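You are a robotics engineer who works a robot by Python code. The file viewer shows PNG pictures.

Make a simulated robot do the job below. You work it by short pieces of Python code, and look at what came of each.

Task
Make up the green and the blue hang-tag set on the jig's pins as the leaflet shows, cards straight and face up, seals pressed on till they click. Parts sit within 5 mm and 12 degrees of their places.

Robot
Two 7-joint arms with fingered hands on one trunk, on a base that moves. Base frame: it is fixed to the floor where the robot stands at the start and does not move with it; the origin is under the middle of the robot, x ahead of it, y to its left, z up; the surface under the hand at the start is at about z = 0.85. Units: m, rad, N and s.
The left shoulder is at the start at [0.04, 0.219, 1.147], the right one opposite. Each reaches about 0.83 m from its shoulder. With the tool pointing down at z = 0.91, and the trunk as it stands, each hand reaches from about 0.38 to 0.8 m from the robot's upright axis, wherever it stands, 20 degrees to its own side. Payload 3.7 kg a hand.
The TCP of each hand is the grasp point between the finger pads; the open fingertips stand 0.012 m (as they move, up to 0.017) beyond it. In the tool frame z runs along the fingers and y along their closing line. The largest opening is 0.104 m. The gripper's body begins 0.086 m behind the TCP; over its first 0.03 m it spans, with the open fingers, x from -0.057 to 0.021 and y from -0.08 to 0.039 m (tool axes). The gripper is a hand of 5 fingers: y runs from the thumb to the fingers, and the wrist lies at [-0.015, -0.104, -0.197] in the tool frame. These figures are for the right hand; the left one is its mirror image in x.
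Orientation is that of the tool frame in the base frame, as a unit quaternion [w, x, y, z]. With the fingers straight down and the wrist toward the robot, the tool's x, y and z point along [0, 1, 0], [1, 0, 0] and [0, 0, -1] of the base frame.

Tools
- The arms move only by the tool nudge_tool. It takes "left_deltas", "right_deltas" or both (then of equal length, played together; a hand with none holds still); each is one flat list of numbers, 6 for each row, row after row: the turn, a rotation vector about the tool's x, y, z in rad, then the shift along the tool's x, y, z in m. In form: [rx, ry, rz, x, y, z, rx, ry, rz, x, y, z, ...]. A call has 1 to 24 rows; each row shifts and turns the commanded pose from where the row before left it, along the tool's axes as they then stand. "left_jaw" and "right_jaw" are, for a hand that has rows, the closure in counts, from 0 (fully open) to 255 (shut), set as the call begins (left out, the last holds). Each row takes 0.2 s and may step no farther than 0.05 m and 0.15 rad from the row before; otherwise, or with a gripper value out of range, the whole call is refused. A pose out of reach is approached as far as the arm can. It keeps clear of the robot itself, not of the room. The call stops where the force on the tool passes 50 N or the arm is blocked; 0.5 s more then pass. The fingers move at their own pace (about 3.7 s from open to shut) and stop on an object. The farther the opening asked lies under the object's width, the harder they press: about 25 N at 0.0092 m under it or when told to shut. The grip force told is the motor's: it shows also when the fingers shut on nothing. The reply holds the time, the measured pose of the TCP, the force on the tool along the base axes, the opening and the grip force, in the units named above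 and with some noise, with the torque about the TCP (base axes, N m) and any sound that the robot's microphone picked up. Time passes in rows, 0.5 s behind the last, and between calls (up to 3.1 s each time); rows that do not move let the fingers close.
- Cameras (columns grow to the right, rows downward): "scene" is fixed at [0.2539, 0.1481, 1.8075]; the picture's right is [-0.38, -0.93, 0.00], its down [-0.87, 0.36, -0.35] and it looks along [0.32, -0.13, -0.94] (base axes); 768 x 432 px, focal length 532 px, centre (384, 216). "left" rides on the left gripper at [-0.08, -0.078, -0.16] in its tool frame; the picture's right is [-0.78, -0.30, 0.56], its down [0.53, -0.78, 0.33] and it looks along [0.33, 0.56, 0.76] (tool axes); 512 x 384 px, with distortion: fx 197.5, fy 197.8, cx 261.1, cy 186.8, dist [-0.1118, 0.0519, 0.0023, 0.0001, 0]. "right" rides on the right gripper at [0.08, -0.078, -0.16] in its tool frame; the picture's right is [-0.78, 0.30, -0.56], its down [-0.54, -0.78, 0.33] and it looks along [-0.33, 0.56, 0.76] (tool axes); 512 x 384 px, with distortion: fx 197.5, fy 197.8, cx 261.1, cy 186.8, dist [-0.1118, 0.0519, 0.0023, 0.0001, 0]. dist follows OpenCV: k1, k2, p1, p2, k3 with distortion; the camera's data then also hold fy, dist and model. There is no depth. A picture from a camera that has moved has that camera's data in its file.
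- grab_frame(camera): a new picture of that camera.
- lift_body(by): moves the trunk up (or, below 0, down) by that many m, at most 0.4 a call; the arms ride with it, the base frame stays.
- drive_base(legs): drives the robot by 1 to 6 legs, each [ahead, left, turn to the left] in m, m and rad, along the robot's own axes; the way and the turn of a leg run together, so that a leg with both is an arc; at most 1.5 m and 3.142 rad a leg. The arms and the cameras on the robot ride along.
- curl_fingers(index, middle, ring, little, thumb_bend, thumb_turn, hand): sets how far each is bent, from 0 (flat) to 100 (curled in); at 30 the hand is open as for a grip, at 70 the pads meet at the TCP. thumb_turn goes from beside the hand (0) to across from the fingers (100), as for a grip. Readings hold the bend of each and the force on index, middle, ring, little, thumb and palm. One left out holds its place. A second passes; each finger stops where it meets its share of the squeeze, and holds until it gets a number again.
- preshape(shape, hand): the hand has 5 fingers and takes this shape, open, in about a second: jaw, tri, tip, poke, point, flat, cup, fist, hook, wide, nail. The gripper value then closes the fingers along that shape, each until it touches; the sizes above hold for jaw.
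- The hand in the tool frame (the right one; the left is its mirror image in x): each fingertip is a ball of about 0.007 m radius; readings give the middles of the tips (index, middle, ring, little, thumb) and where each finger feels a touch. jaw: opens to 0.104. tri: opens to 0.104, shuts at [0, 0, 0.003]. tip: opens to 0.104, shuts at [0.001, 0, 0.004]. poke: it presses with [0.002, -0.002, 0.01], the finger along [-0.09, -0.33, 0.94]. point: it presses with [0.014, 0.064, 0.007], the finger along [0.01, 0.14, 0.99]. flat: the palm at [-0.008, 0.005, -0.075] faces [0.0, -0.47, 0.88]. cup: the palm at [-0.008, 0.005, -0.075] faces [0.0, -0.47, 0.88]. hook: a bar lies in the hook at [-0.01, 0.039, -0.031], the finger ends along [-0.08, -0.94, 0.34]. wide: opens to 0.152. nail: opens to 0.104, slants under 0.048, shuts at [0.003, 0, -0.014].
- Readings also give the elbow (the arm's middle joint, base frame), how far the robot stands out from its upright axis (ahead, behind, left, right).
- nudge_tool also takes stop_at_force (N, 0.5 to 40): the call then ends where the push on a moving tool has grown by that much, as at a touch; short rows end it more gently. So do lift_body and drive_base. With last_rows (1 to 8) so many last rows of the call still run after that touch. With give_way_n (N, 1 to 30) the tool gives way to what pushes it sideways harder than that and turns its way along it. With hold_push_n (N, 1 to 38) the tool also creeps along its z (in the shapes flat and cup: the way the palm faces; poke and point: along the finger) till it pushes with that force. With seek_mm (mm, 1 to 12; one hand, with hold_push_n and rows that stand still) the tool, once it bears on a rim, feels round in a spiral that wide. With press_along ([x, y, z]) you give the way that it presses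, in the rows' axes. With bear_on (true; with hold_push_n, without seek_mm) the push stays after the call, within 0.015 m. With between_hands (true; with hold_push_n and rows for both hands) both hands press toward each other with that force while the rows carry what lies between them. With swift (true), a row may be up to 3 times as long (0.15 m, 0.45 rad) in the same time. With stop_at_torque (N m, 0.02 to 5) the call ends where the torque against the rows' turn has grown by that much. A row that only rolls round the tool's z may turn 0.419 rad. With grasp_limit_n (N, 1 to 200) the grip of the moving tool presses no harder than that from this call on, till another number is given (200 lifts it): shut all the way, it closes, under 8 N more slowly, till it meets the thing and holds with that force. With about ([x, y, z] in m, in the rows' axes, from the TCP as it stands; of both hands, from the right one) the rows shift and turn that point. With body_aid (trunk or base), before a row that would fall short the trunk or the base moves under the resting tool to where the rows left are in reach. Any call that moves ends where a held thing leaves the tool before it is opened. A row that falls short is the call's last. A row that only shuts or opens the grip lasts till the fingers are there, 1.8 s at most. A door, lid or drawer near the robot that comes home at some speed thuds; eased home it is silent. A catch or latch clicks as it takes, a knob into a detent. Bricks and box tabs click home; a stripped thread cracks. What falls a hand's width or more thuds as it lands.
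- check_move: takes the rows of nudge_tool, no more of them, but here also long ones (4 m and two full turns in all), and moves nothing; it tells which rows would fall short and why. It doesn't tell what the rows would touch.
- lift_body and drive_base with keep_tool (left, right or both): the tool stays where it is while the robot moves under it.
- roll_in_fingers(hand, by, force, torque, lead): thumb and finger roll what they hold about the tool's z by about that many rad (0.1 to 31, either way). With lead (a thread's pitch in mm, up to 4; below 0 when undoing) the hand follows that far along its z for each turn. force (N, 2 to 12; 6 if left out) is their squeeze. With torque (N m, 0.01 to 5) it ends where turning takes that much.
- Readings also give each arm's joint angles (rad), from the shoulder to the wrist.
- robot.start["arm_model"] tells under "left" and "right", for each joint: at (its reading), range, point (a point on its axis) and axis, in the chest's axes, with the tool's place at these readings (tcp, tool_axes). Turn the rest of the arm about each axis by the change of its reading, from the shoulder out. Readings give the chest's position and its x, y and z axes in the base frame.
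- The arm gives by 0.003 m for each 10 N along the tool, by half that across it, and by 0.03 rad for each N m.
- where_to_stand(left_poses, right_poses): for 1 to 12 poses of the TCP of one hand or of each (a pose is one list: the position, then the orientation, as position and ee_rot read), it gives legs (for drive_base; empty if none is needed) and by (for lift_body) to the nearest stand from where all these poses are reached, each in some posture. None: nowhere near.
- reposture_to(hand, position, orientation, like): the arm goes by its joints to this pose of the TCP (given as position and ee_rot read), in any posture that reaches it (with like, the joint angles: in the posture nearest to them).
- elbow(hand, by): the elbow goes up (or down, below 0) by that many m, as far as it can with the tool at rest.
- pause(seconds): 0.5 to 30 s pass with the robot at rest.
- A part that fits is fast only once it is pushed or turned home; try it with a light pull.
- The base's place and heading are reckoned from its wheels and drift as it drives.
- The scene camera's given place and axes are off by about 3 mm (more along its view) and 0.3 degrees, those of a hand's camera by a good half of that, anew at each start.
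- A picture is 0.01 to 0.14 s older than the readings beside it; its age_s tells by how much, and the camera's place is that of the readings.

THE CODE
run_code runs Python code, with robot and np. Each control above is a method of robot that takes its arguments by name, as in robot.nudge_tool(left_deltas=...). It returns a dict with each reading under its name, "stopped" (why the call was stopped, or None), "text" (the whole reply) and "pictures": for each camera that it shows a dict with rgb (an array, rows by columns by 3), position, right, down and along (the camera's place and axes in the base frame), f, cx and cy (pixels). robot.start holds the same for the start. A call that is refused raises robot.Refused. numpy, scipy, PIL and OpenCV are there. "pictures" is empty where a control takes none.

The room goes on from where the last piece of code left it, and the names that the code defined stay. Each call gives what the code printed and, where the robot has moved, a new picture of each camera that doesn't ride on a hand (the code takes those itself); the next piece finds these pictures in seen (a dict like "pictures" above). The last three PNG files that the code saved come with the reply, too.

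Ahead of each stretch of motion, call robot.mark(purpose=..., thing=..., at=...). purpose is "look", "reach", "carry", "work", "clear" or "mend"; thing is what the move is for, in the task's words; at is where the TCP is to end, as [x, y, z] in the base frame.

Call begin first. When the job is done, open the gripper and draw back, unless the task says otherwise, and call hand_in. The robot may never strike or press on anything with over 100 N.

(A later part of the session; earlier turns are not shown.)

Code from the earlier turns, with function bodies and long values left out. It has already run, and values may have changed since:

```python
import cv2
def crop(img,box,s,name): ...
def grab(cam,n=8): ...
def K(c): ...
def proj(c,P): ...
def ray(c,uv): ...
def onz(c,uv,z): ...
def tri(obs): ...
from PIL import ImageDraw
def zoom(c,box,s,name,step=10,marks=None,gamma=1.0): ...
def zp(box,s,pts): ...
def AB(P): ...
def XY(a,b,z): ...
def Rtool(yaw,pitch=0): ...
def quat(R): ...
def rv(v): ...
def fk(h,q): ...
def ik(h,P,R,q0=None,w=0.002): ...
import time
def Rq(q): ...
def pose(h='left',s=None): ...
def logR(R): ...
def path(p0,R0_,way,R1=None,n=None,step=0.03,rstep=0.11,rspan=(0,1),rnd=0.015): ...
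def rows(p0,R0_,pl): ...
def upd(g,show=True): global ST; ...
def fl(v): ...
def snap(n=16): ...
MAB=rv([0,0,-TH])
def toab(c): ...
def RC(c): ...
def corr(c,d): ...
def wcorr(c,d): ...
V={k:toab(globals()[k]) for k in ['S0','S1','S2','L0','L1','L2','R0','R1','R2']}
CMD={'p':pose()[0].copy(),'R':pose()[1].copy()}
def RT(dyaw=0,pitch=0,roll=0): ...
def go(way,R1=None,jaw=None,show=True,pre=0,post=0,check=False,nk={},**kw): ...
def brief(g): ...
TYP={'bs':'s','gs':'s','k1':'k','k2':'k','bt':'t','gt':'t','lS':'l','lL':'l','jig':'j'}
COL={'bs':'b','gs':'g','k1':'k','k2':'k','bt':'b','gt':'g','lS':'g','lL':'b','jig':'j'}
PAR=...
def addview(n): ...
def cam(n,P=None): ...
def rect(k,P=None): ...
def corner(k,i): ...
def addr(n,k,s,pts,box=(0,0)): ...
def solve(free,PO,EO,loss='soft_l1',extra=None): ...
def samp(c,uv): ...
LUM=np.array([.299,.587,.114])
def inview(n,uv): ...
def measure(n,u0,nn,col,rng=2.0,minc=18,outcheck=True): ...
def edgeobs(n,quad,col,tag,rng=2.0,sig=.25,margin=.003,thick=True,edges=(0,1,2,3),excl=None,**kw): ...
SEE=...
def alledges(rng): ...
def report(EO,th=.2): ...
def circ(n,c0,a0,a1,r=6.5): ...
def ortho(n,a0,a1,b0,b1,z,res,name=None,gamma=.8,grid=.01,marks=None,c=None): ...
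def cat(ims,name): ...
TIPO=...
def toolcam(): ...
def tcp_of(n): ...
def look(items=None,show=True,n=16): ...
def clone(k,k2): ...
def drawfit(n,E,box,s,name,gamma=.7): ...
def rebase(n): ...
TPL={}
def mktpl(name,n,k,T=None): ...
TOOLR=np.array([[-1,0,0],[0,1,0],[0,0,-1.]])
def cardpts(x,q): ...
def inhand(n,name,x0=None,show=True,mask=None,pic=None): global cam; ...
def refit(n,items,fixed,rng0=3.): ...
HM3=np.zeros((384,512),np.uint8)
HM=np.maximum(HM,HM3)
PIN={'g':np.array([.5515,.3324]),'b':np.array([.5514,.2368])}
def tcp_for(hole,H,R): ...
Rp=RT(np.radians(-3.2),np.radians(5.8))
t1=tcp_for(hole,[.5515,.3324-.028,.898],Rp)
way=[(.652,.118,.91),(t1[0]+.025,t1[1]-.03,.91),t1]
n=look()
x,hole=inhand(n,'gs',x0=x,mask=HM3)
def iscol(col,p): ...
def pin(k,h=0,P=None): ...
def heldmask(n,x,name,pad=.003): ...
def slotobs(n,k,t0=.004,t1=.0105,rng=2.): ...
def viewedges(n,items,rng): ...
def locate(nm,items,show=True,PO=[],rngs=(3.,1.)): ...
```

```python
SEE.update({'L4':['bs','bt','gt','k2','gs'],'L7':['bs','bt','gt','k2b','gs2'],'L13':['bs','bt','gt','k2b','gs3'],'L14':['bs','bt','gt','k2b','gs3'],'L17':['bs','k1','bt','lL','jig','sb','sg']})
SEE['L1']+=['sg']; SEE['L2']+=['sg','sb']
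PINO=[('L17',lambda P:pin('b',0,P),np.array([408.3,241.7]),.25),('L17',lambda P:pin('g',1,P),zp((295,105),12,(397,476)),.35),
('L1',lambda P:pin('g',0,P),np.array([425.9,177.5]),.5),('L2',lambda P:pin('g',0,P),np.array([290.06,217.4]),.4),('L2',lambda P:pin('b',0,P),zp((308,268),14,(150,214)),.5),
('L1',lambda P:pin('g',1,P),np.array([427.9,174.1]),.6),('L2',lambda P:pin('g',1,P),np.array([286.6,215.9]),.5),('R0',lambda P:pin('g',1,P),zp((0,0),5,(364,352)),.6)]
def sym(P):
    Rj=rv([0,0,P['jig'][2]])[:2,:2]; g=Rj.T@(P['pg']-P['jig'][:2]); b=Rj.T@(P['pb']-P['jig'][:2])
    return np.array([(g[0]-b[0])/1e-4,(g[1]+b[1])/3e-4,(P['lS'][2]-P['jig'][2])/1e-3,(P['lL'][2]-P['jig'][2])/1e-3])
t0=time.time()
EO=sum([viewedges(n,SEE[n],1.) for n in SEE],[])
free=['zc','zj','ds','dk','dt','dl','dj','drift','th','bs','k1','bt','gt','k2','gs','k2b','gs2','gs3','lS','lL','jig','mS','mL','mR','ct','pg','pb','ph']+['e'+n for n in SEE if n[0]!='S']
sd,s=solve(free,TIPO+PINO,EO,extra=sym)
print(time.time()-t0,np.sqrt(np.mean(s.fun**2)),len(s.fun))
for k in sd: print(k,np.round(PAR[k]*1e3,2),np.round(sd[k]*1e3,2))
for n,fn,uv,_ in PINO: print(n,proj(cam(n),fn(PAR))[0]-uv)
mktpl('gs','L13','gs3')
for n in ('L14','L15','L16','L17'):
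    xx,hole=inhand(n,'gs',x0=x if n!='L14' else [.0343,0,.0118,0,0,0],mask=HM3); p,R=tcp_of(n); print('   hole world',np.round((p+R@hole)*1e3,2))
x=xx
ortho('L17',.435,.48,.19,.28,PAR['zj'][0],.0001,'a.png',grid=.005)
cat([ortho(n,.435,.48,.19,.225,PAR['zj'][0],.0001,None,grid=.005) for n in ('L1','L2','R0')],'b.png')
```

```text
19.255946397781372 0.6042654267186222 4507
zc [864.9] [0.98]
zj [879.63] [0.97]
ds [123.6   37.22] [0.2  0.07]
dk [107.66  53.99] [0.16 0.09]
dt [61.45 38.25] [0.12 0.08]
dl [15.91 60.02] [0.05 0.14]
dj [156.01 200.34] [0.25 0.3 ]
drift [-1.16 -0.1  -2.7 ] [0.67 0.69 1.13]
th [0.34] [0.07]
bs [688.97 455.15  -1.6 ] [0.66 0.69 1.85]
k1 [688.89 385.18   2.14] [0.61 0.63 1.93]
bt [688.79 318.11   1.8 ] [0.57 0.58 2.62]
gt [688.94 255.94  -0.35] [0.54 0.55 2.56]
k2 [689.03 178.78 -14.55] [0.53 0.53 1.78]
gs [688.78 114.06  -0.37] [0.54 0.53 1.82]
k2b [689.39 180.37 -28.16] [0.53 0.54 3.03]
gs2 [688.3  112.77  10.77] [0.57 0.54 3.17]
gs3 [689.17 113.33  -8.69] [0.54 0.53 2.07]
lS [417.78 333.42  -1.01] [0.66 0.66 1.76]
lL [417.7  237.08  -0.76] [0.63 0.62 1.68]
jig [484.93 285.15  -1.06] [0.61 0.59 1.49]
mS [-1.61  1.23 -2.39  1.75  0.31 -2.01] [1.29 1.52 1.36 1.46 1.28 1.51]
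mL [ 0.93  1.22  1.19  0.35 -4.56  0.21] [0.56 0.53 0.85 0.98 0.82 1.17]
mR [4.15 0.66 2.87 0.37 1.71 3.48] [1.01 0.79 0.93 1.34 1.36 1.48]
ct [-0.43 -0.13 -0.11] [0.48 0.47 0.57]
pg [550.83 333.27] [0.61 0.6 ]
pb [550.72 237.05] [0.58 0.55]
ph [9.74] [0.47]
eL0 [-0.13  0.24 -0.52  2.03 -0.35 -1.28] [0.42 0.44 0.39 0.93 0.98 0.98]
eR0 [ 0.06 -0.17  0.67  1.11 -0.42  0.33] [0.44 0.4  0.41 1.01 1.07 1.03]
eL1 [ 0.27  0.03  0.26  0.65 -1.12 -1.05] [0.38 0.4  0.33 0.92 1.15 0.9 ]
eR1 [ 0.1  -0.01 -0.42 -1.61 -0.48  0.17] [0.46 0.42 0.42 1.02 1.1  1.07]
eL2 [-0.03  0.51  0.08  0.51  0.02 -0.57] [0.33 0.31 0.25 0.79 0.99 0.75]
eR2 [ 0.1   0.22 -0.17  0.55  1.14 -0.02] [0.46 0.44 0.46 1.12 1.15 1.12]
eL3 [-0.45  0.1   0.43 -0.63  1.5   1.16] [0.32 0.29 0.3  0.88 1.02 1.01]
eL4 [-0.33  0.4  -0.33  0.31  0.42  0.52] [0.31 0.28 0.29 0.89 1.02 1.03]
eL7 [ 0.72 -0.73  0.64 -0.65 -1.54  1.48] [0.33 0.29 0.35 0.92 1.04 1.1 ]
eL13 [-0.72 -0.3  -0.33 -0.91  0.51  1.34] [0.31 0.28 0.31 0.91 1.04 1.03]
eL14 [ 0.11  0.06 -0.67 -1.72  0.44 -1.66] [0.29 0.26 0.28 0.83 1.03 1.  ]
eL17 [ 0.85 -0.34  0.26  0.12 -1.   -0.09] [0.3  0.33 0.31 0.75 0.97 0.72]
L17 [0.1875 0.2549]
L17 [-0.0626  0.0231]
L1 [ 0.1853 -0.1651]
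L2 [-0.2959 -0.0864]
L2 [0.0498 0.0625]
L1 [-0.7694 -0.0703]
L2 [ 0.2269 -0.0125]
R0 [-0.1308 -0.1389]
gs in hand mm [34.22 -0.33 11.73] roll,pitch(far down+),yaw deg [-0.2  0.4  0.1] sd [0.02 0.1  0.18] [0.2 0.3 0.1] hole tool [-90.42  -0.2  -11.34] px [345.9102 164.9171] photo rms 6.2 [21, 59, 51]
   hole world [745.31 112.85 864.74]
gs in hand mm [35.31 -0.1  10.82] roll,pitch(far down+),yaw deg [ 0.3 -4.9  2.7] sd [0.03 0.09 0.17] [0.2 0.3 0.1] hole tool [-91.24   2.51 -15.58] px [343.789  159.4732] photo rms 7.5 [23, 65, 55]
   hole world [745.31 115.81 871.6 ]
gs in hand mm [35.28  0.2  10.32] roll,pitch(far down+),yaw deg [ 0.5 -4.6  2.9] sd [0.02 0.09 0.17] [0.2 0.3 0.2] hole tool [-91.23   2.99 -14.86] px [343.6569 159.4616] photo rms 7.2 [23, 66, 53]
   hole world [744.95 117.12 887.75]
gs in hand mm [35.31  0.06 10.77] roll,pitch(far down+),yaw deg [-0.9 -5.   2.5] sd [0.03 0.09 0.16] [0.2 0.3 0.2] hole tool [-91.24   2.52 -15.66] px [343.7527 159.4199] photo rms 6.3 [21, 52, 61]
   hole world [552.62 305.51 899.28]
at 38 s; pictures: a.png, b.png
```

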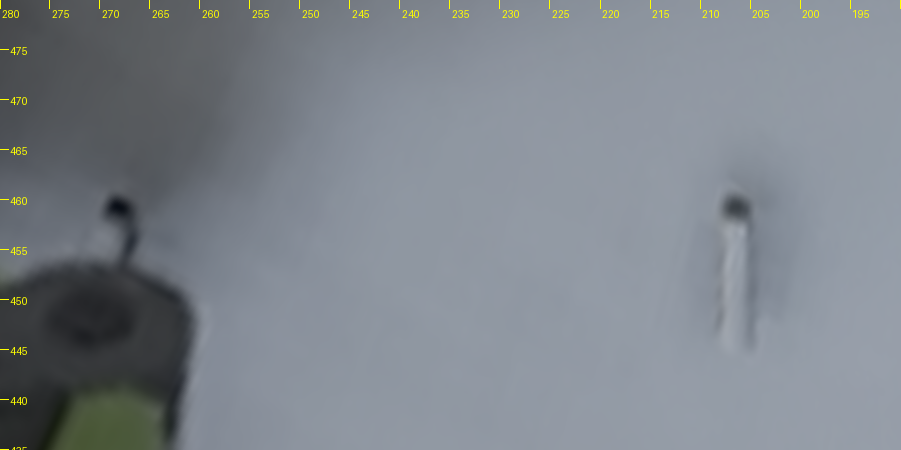

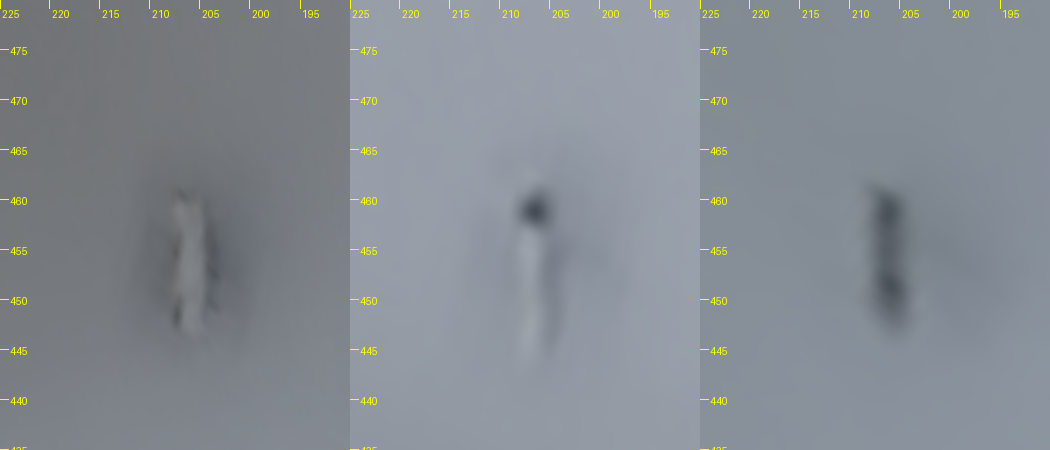

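```python
def rel(ds,R1=None,**kw):
    p=AB(CMD['p'])[0]; way=[]
    for d in ds: p=p+np.array(d); way.append(p)
    return go(way,R1,**kw)
def where(n,name,x0,items,k,pic='a.png',mask=None,box=None):
    x,hole=inhand(n,name,x0=x0,mask=HM3 if mask is None else mask); heldmask(n,x,name); locate(n,items)
    p,R=tcp_of(n); H=p+R@hole; Rc=R@TOOLR@rv(x[3:])
    print('hole - pin base mm',np.round((H-pin(k))*1e3,2),'card roll,pitch,yaw',np.round(np.degrees(logR(Rc)),1),'pinch z',round(((p+R@[0,0,-.008])[2]-PAR['zj'][0])*1e3,1))
    if pic:
        u,v=np.round(proj(cam(n),H)[0]).astype(int); box=(u-45,v-45,u+45,v+45)
        im=drawfit(n,V[n]['EO'],box,11,None); d=ImageDraw.Draw(im)
        for P_,c_ in ((H,'red'),(np.r_[pin(k)[:2],H[2]],'yellow')):
            u,v=proj(cam(n),P_)[0]; X=(u-box[0]+.5)*11;Y=(v-box[1]+.5)*11; d.line([X-4,Y,X+4,Y],fill=c_); d.line([X,Y-4,X,Y+4],fill=c_)
        im.save(pic)
    return x,hole,H
p,R=tcp_of('L17'); H=p+R@hole
d=pin('g',1)+[0,0,.0025]-H; print(d)
g=rel([d],step=.012)
n=look(); x,hole,H=where(n,'gs',x,['bs','k1','bt','lL','jig','sb','sg'],'g')
```

```text
[-0.0018  0.0278 -0.0074]
t 38.9 stopped None ab [0.4602 0.3359 0.8819] err mm [ 2.6  1.4 -2.9] rot [-0.0004  0.0004  0.0037]
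  F [-0.6, 0.0, -0.5] w 0.0292 gf 2.6 ff [3.5, 0.0, 0.0, 0.0, 7.5, 0.0] q [1.878, 0.833, -2.185, 2.159, 1.199, -1.703, 2.459] chest [0.1597, -0.1228, 1.146]
  tips [[-0.0016, 0.0218, -0.0129], [0.0093, -0.0031, -0.0533], [-0.0015, -0.023, -0.0143]]
  >> left_touch: [[0.0017, 0.0168, -0.0081], -, -, -, [-0.0034, -0.02, -0.009]]
gs in hand mm [35.31  0.08 10.75] roll,pitch(far down+),yaw deg [-0.9 -5.2  2.4] sd [0.02 0.09 0.16] [0.2 0.2 0.1] hole tool [-91.24   2.44 -15.8 ] px [343.7637 159.4201] photo rms 7.0 [23, 68, 61]
L18 e [ 0.11 -0.22  0.08 -2.12 -2.27 -0.35] rms 0.42 514 tcp [459.2  336.18 883.25] -cmd [ 1.61  1.66 -1.51] rot [ 0.003  -0.0018  0.0011]
hole - pin base mm [ 0.71  0.14 10.28] card roll,pitch,yaw [-0.9  0.6 -0.8] pinch z 11.6
at 39 s; pictures: scene, a.png
```

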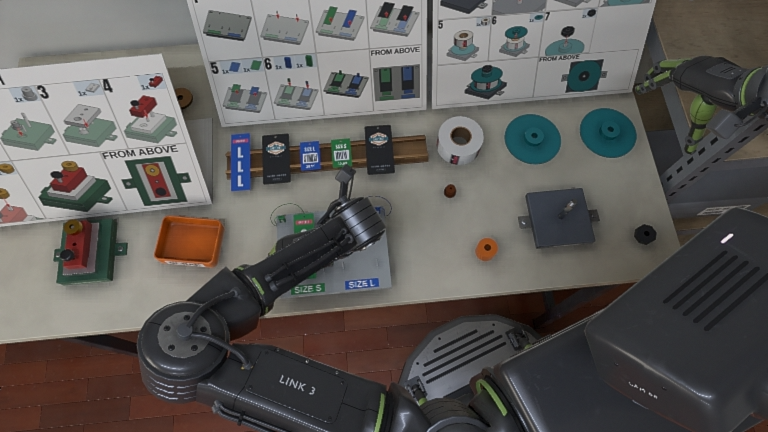

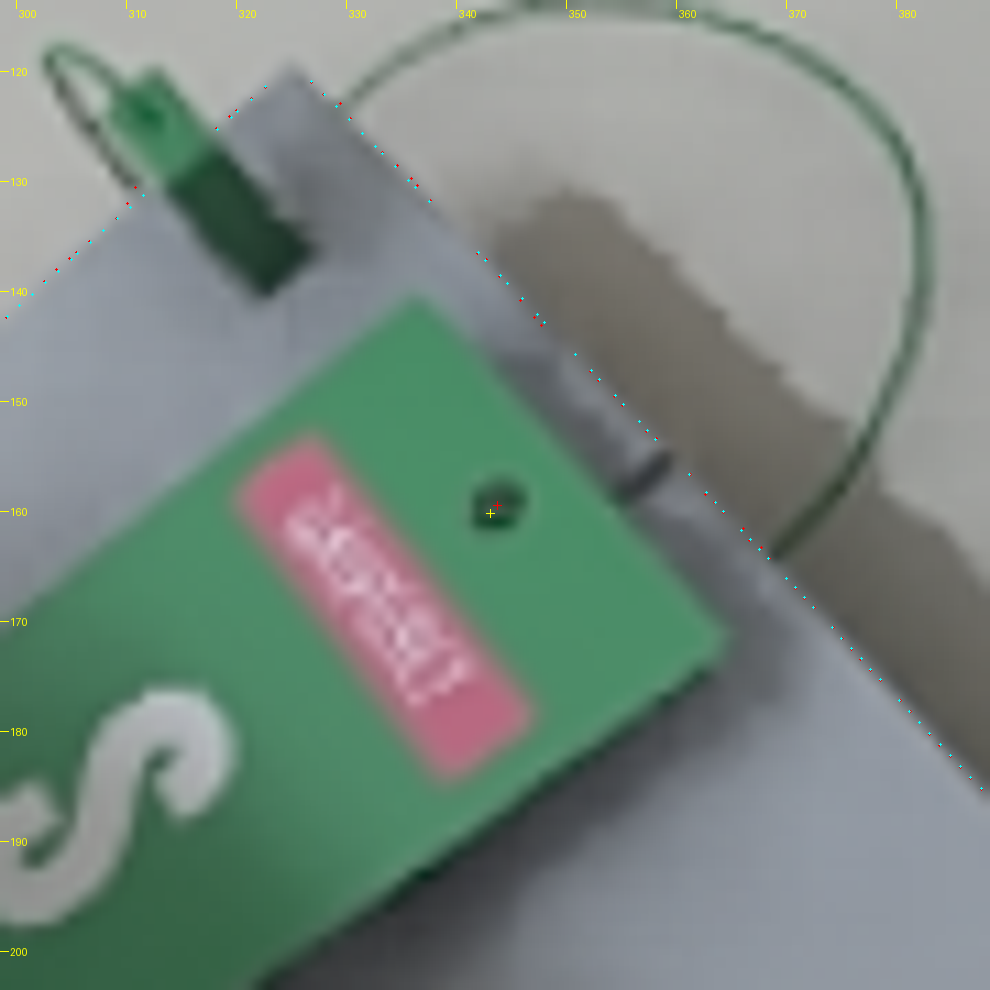

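```python
g=rel([[-.0006,0,-.0066]],n=4,nk=dict(stop_at_force=2.5))
n=look(); x,hole,H=where(n,'gs',x,['bs','k1','bt','lL','jig','sb','sg'],'g')
```

```text
t 40.1 stopped None ab [0.4574 0.3371 0.8781] err mm [ 0.5  2.6 -0.1] rot [ 0.0036 -0.0003  0.0039]
  F [-0.6, 0.4, 0.2] w 0.0292 gf 3.1 ff [3.5, 0.0, 0.0, 0.0, 7.3, 0.0] q [1.866, 0.829, -2.189, 2.157, 1.187, -1.696, 2.466] chest [0.1597, -0.1229, 1.146]
  tips [[-0.0016, 0.0218, -0.0129], [0.0093, -0.0031, -0.0533], [-0.0015, -0.023, -0.0143]]
  >> left_touch: [[0.0018, 0.0171, -0.0079], -, -, -, [-0.0036, -0.0184, -0.0086]]
gs in hand mm [35.28  0.2  10.55] roll,pitch(far down+),yaw deg [-0.9 -5.1  2.4] sd [0.03 0.1  0.18] [0.2 0.3 0.2] hole tool [-91.21   2.62 -15.53] px [343.6898 159.431 ] photo rms 7.2 [12, 68, 61]
L19 e [ 0.62 -1.29  0.37 -0.65 -2.18  1.37] rms 0.46 502 tcp [458.76 335.64 878.6 ] -cmd [1.78 1.12 0.44] rot [ 0.0024 -0.0024  0.0003]
hole - pin base mm [ 0.23 -0.16  5.42] card roll,pitch,yaw [-0.9  0.6 -0.7] pinch z 6.9
at 40 s; pictures: scene, a.png
```

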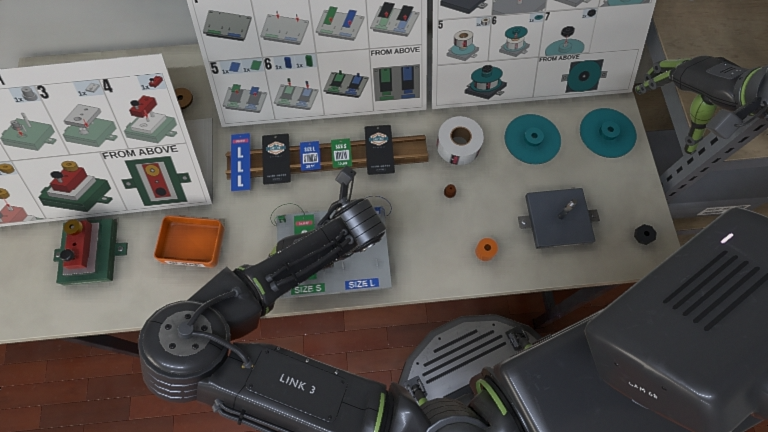

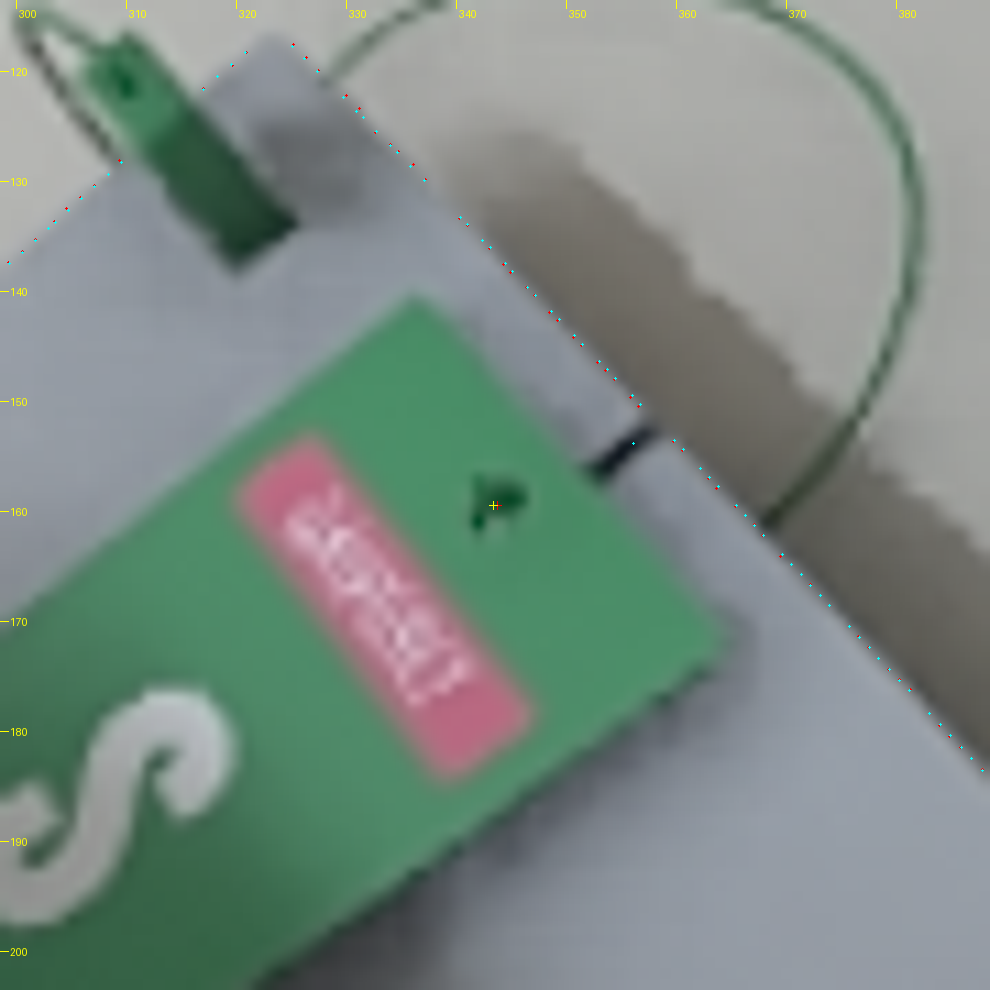

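```python
g=rel([[0,0,-.0022]],n=1,nk=dict(stop_at_force=2.5))
robot.mark(purpose='clear',thing='green size strip',at=fl(CMD['p']))
g=rel([[0,0,0]],n=1,post=1,jaw=155)
n=look(); zoom(V[n],(215,110,385,290),6,'a.png',gamma=.6)
xx,hh,HH=where(n,'gs',x-[0,0,.0035,0,0,0],['bs','k1','bt','lL','jig','sb','sg'],'g',pic='b.png')
```

```text
t 40.6 stopped None ab [0.4582 0.3352 0.8761] err mm [1.2 0.7 0.1] rot [ 0.0036 -0.0003  0.0039]
  F [-1.2, 0.3, 0.7] w 0.0292 gf 2.9 ff [4.3, 0.0, 0.0, 0.0, 7.4, 0.0] q [1.861, 0.829, -2.19, 2.155, 1.183, -1.695, 2.47] chest [0.1597, -0.1229, 1.146]
  tips [[-0.0016, 0.0218, -0.0129], [0.0093, -0.0031, -0.0533], [-0.0025, -0.024, -0.0151]]
  >> left_touch: [[0.002, 0.0177, -0.0084], -, -, -, [-0.0029, -0.019, -0.0086]]
t 42.3 stopped None ab [0.4583 0.3355 0.8765] err mm [1.4 0.9 0.5] rot [0.0016 0.0001 0.0038]
  F [0.1, -0.8, 2.3] w 0.0402 gf 0.1 ff [2.4, 0.0, 0.0, 0.0, 0.1, 0.1] q [1.861, 0.829, -2.19, 2.155, 1.183, -1.696, 2.468] chest [0.1597, -0.1229, 1.146]
  tips [[-0.0022, 0.0261, -0.0145], [0.009, -0.0039, -0.0486], [-0.0007, -0.027, -0.0142]]
  >> left_mean force: [0.2, -0.1, 1.11]
  >> left_touch: [[-0.0001, 0.0255, -0.0075], -, -, -, -]
  >> right_mean force: [0.22, 0.22, 0.1]
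gs in hand mm [35.1  -1.61  7.34] roll,pitch(far down+),yaw deg [-0.5 -6.2  3.2] sd [0.02 0.09 0.16] [0.2 0.2 0.1] hole tool [-90.89   1.52 -13.39] px [344.6957 161.8824] photo rms 7.3 [24, 68, 63]
L20 e [-0.09 -0.7  -0.33 -2.77 -1.11  0.26] rms 0.48 494 tcp [458.82 335.92 877.07] -cmd [1.83 1.4  1.11] rot [ 0.0013 -0.0025  0.0004]
hole - pin base mm [-0.31 -0.97  1.8 ] card roll,pitch,yaw [-0.4 -0.5 -0. ] pinch z 5.4
at 42 s; pictures: scene, a.png, b.png
```

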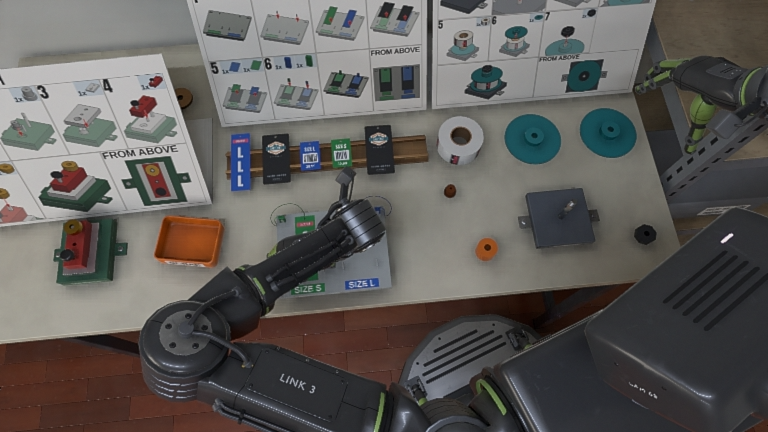

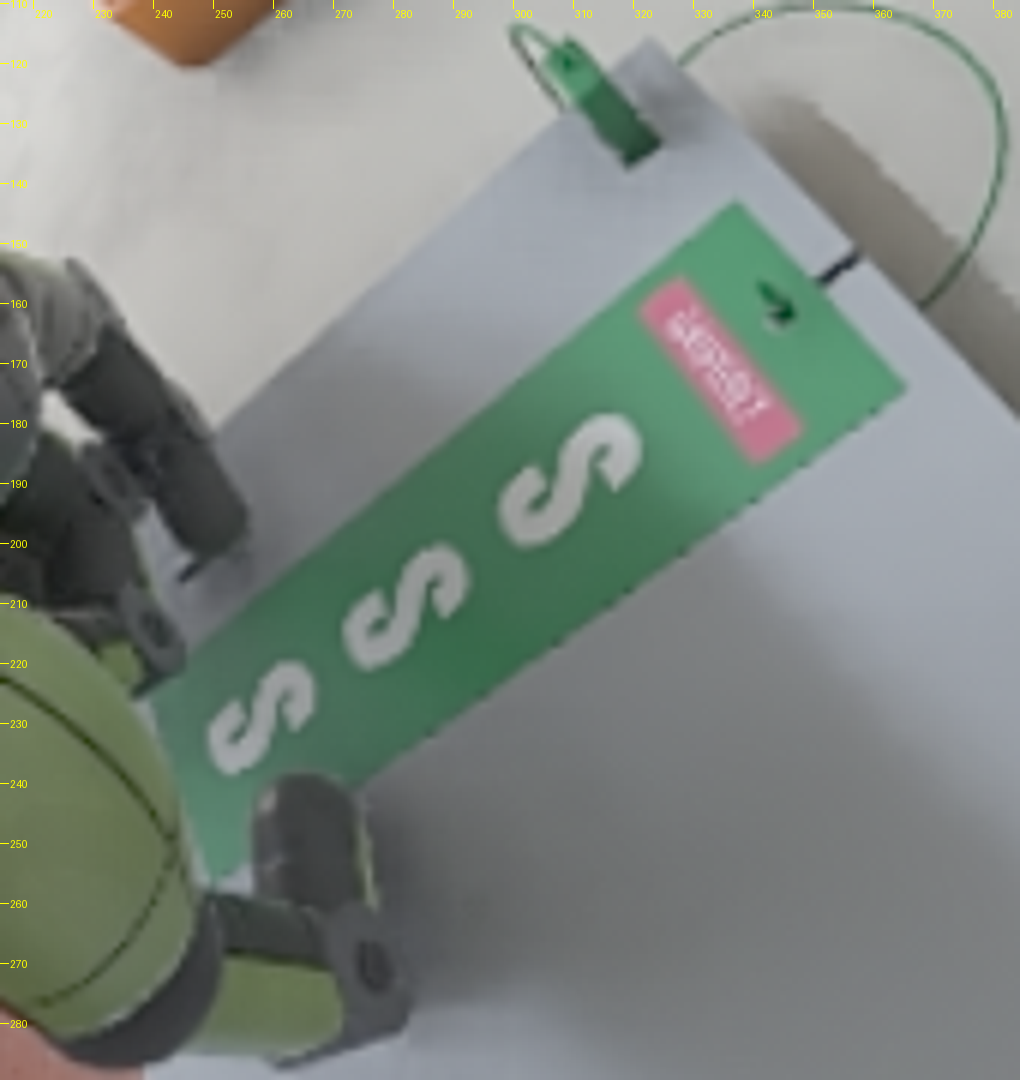

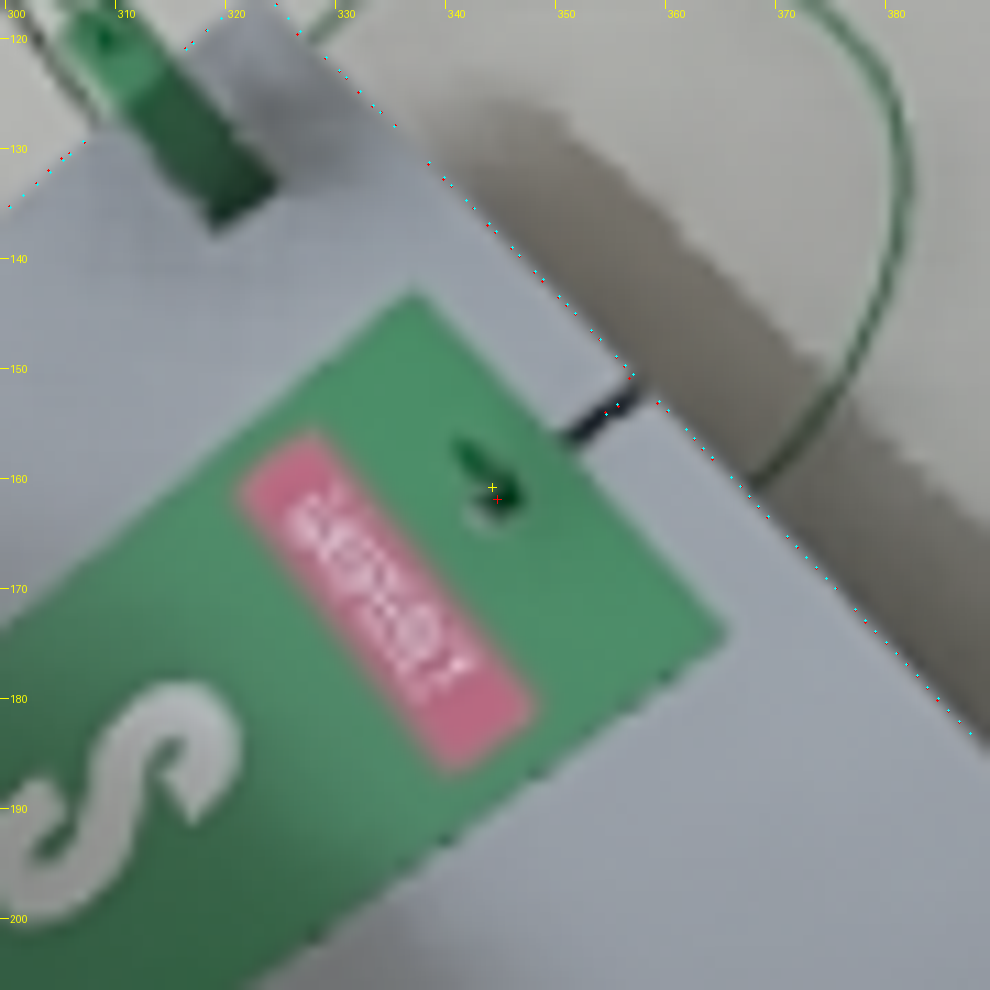

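```python
print('leaf foot',tri([(cam('S1'),(212,204)),(cam('L2'),(286,129)),(cam('L1'),(372,86)),(cam('L17'),(303.5,54))]))
print('leaf top',tri([(cam('S0'),(163,54)),(cam('L0'),(200,78.5))]))
rebase('L20')
ga=(.691,PAR['bs'][1],.8545)
robot.mark(purpose='reach',thing='blue size strip',at=fl(XY(*ga)))
p=AB(CMD['p'])[0]
way=[(p[0],p[1],.915),(.66,.425,.912),(ga[0],ga[1]-.001,.869)]
print(go(way+[ga],RT(),check=True,rnd=.03,step=.028))
g=go(way,RT(),rnd=.03,step=.028)
n=look(['bs','k1','bt','jig'])
zoom(V[n],(0,0,512,384),2.5,'a.png',step=50)
S=toab(grab('scene',8)); V['S4']=S; zoom(S,(262,190,402,305),8,'b.png')
```

```text
leaf foot (array([0.6107, 0.513 , 0.8525]), [array([-0.14, -1.14]), array([-0.05,  0.04]), array([-0.67,  0.91]), array([-0.22,  0.31])])
leaf top (array([0.7566, 0.5137, 1.1152]), [array([-1.09,  0.72]), array([ 0.56, -0.84])])
every row is in reach
left fingertips at the last pose, as now bent (base frame): [[0.803, 0.258, 0.865], [0.783, 0.232, 0.899], [0.767, 0.234, 0.908], [0.756, 0.236, 0.914], [0.786, 0.207, 0.866]]
t 45.4 stopped None ab [0.6907 0.452  0.8656] err mm [-0.3 -2.2 -3.4] rot [0.0057 0.0113 0.0063]
  F [0.2, 0.1, 0.1] w 0.041 gf 0.1 ff [0.0, 0.0, 0.1, 0.0, 0.0, 0.0] q [1.616, 0.407, -2.047, 0.894, 1.25, -1.361, 1.819] chest [0.1609, -0.1233, 1.1467]
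  tips [[-0.0002, 0.0279, -0.0136], [0.009, -0.0038, -0.0472], [-0.0011, -0.0277, -0.0146]]
L21 e [-1.01 -0.14 -0.2   1.16 -1.34  1.52] rms 0.72 187 tcp [691.31 452.15 866.47] -cmd [ 0.31 -2.   -2.53] rot [0.0082 0.0076 0.0033]
at 45 s; pictures: scene, a.png, b.png
```

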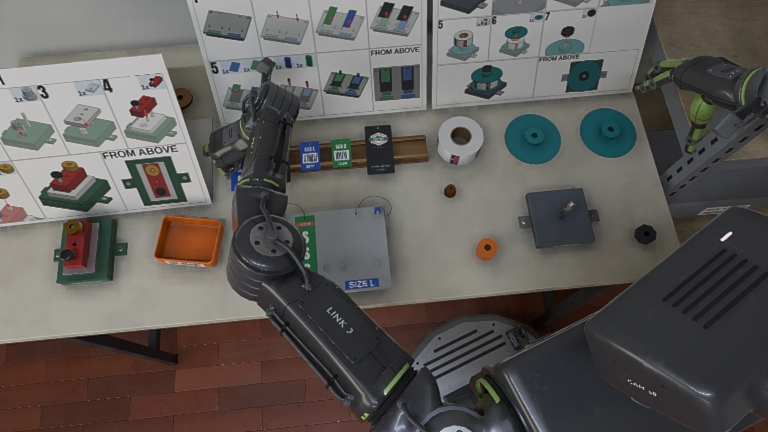

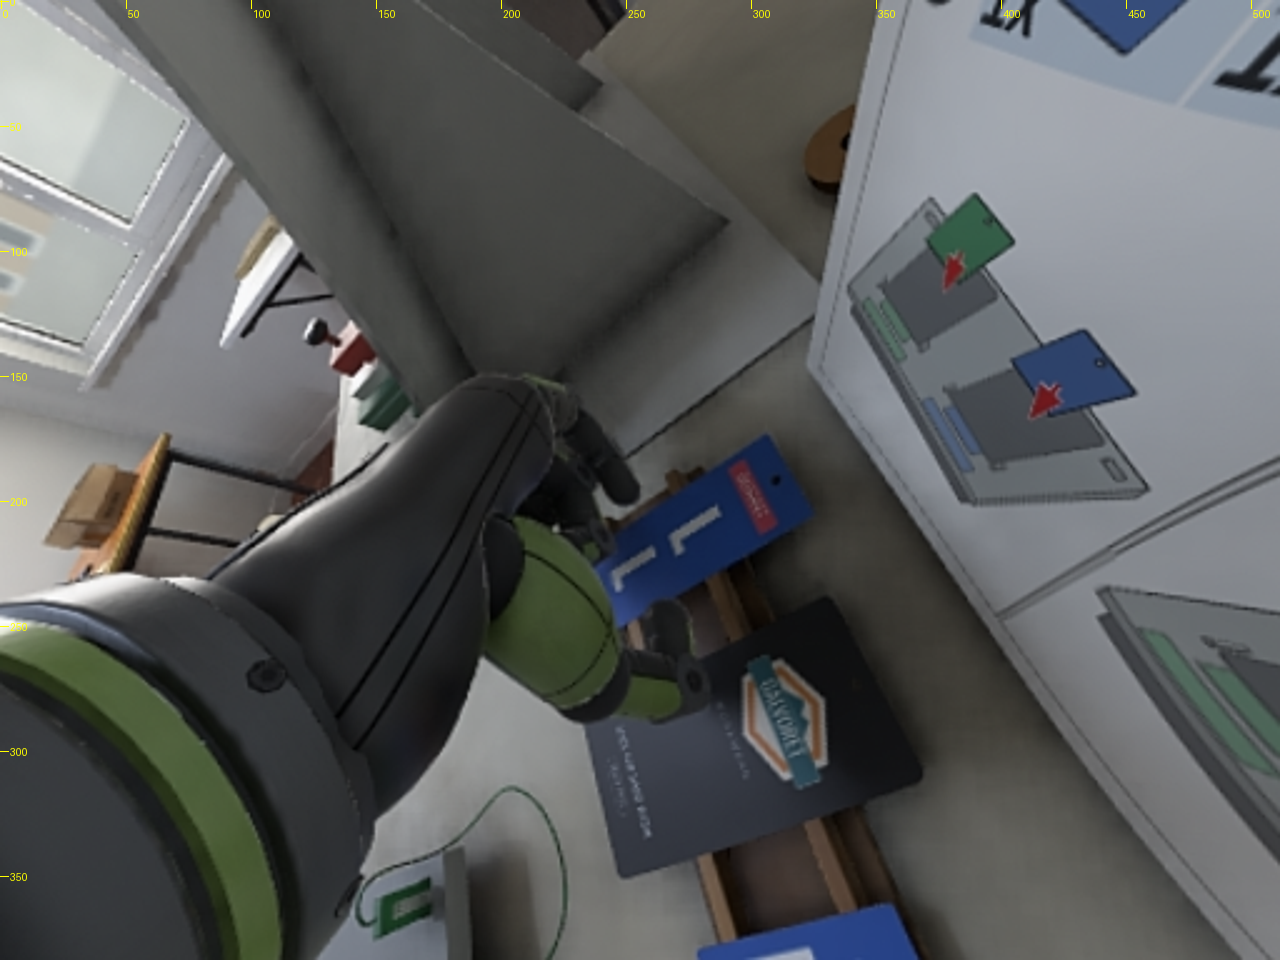

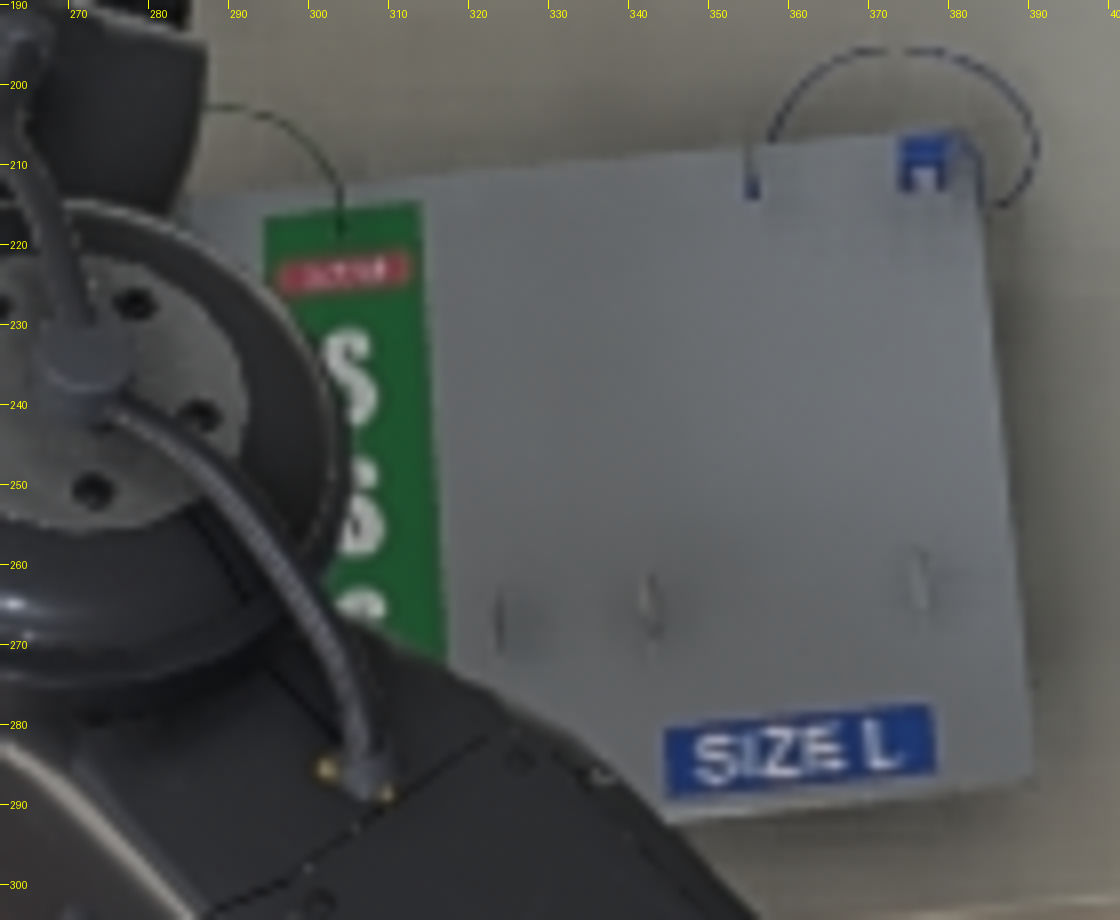

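```python
V['L21']['HM']=HM3; mktpl('bs','L21','bs'); V['L21'].pop('HM')
p,R=tcp_of('L21'); d=np.array([.691,.4555,.8550])-p
g=rel([[d[0],d[1],-.004],[0,0,d[2]+.004-.0005]],n=4,nk=dict(stop_at_force=3))
n=look(['bs','k1','bt','jig'])
zoom(V[n],(205,140,355,310),7,'a.png',gamma=.6)
xx,hh=inhand(n,'bs',x0=[-.002,0,.01,0,0,0],mask=HM3)
```

```text
t 46.5 stopped None ab [0.6906 0.457  0.8534] err mm [-0.1 -0.5 -3.6] rot [0.0054 0.0093 0.0063]
  F [-0.2, 0.6, 0.5] w 0.041 gf 0.0 ff [0.1, 0.0, 0.0, 0.0, 0.2, 0.0] q [1.607, 0.394, -2.089, 0.867, 1.276, -1.323, 1.82] chest [0.1609, -0.1234, 1.1462]
  tips [[-0.0002, 0.0279, -0.0136], [0.009, -0.0038, -0.0472], [-0.0011, -0.0277, -0.0146]]
L22 e [-0.18 -0.31  0.37  1.81  1.39  2.46] rms 0.55 129 tcp [690.95 456.44 854.6 ] -cmd [ 0.26 -1.05 -2.44] rot [0.005  0.0092 0.0016]
bs in hand mm [-2.28 -1.08  9.86] roll,pitch(far down+),yaw deg [1.2 0.2 0.4] sd [0.12 0.13 0.25] [0.4 0.4 0.2] hole tool [-53.92  -0.73  -9.71] px [307.6977 190.8793] photo rms 3.3 [7, 25, 13]
at 47 s; pictures: scene, a.png
```

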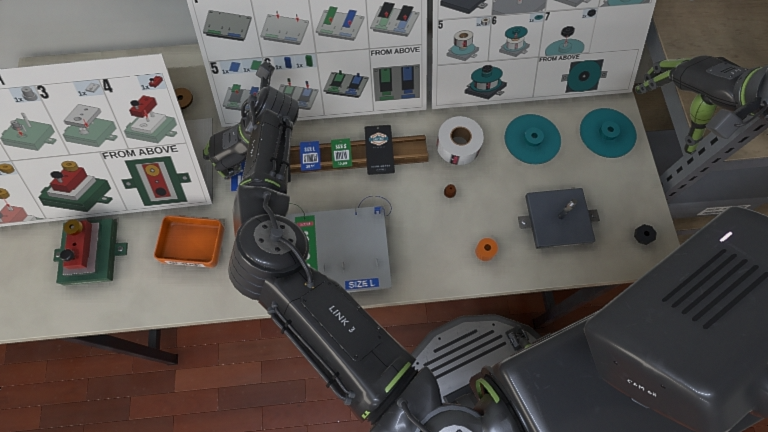

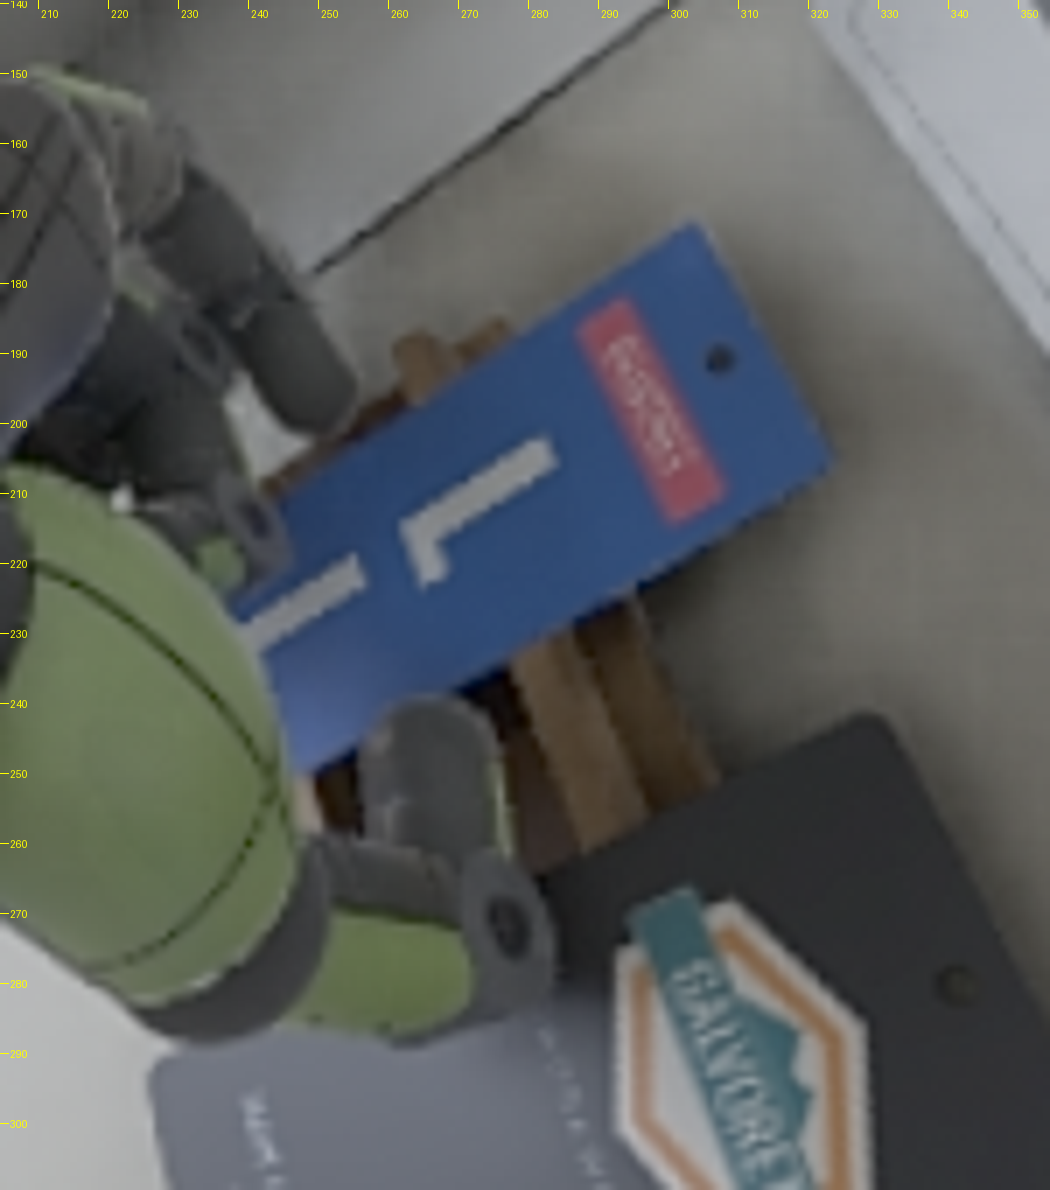

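```python
g=rel([[0,-.0005,.0005]],n=1,post=4,jaw=255,nk=dict(grasp_limit_n=3))
n=look()
zoom(V[n],(205,140,355,310),7,'a.png',gamma=.6)
x,hole=inhand(n,'bs',x0=[-.002,0,.009,0,0,0],mask=HM3)
```

```text
t 48.1 stopped None ab [0.6901 0.4569 0.8549] err mm [-0.6 -0.1 -2.6] rot [0.0054 0.0093 0.0063]
  F [-0.9, -0.9, 3.4] w 0.0303 gf 3.1 ff [3.4, 0.0, 0.0, 0.1, 4.0, 0.0] q [1.609, 0.394, -2.089, 0.867, 1.278, -1.323, 1.819] chest [0.1586, -0.1241, 1.1474]
  tips [[-0.0019, 0.0212, -0.0141], [0.009, -0.0035, -0.053], [-0.0021, -0.0244, -0.0144]]
  >> left_mean force: [-0.77, -0.72, 3.02]
  >> left_touch: [[-0.0025, 0.0169, -0.0087], -, -, -, [-0.002, -0.0198, -0.0082]]
  >> right_mean force: [-0.1, -0.07, -0.23]
bs in hand mm [-2.28 -0.89  7.98] roll,pitch(far down+),yaw deg [ 0.6  0.3 -0.3] sd [0.12 0.13 0.25] [0.4 0.4 0.2] hole tool [-53.92  -1.21  -7.73] px [308.8036 192.0763] photo rms 3.5 [6, 24, 14]
at 48 s; pictures: scene, a.png
```

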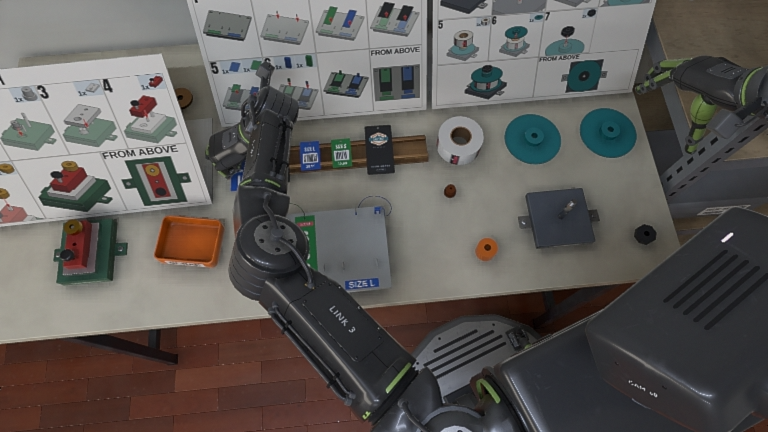

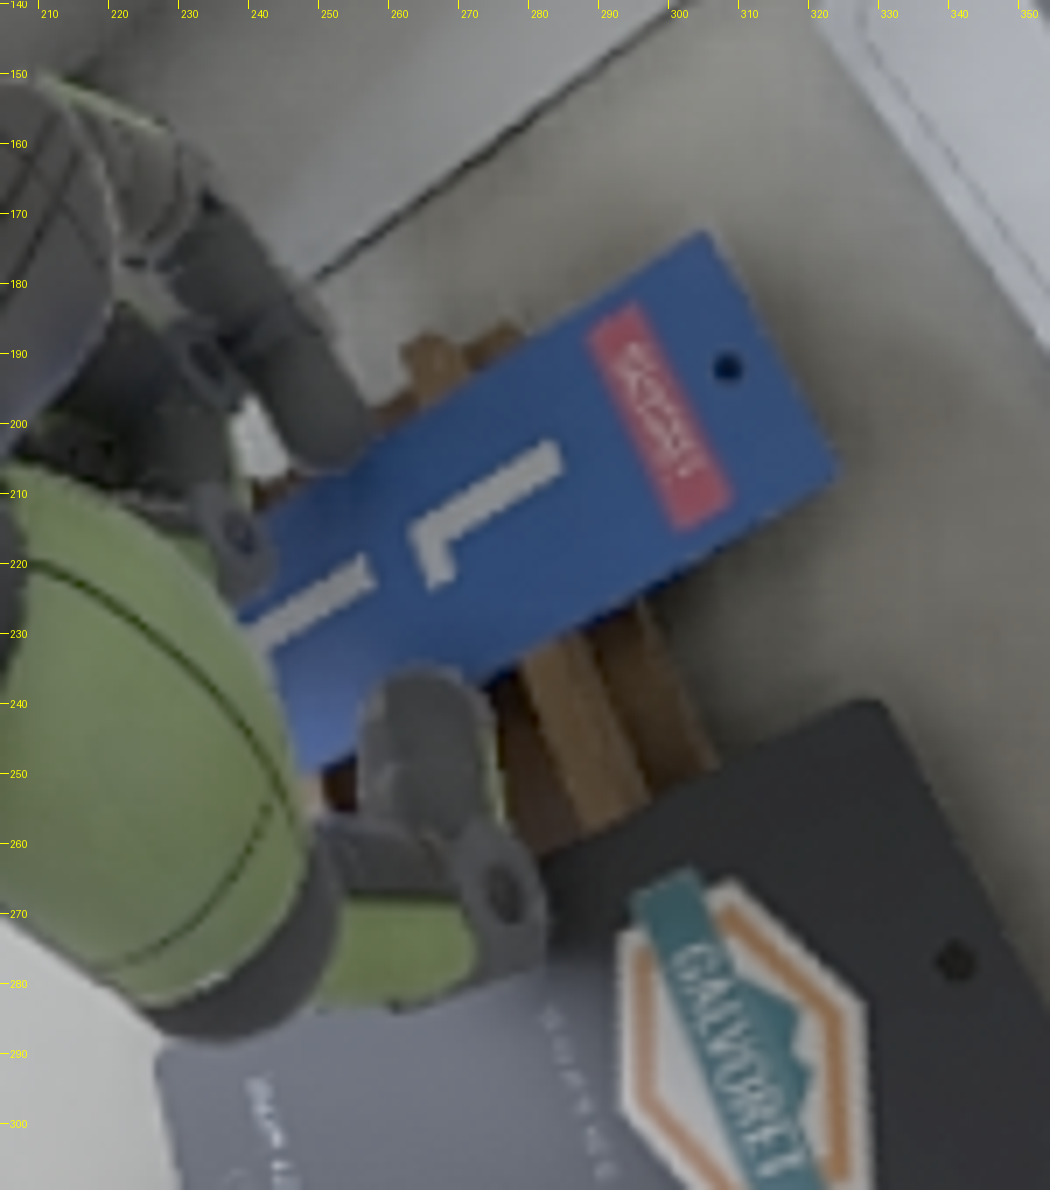

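```python
locate(n,['bs','bt','jig']); rebase(n)
Rp=RT(np.radians(-1.),np.radians(4.))
t1=np.array([pin('b')[0]-.0545,pin('b')[1]+.001,.891])
robot.mark(purpose='carry',thing='blue size strip',at=fl(XY(t1[0],t1[1],.876)))
p=AB(CMD['p'])[0]
way=[(p[0],p[1]-.004,.912),(t1[0]+.015,t1[1]+.017,.912),t1]
print(go(way+[t1-[0,0,.015]],Rp,check=True,rnd=.03,step=.027))
g=go(way,Rp,rnd=.03,step=.026,rspan=(.15,.9))
n=look()
zoom(V[n],(0,0,512,384),2.5,'b.png',step=50)
if not g['stopped']: x,hole,H=where(n,'bs',x,['bt','gt','lL','jig','sb','sg'],'b')
```

```text
L23 e [-0.71 -1.46 -0.7  -3.06 -0.17 -1.58] rms 0.86 45 tcp [690.98 456.56 857.19] -cmd [ 0.29 -0.43 -0.34] rot [0.0037 0.0081 0.0072]
every row is in reach
left fingertips at the last pose, as now bent (base frame): [[0.553, 0.101, 0.886], [0.537, 0.08, 0.925], [0.522, 0.082, 0.934], [0.51, 0.085, 0.94], [0.539, 0.058, 0.887]]
t 51.7 stopped None ab [0.4972 0.238  0.8882] err mm [ 1.  -0.1 -2.8] rot [-0.0012 -0.0007 -0.0007]
  F [-0.1, 0.1, 0.9] w 0.0296 gf 2.8 ff [4.3, 0.0, 0.0, 0.0, 3.4, 0.0] q [1.808, 0.499, -2.056, 2.066, 1.384, -1.77, 2.723] chest [0.1586, -0.1242, 1.1479]
  tips [[-0.0019, 0.0212, -0.0141], [0.009, -0.0035, -0.053], [-0.0021, -0.0244, -0.0144]]
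  >> left_touch: [[0.0002, 0.0164, -0.0096], -, -, -, [-0.0036, -0.0204, -0.0083]]
bs in hand mm [-1.82 -1.55  8.4 ] roll,pitch(far down+),yaw deg [1.  0.2 0.2] sd [0.11 0.13 0.24] [0.4 0.3 0.2] hole tool [-54.38  -1.36  -8.25] px [309.1258 191.7361] photo rms 4.8 [8, 12, 26]
L24 e [ 0.61 -0.06 -0.83  1.21  3.13  1.01] rms 0.63 293 tcp [498.88 237.01 888.82] -cmd [ 2.67 -1.04 -2.18] rot [-0.0012 -0.0005 -0.005 ]
hole - pin base mm [ 2.97 -2.1  13.64] card roll,pitch,yaw [ 1.1  4.1 -0.6] pinch z 17.2
at 52 s; pictures: scene, b.png, a.png
```

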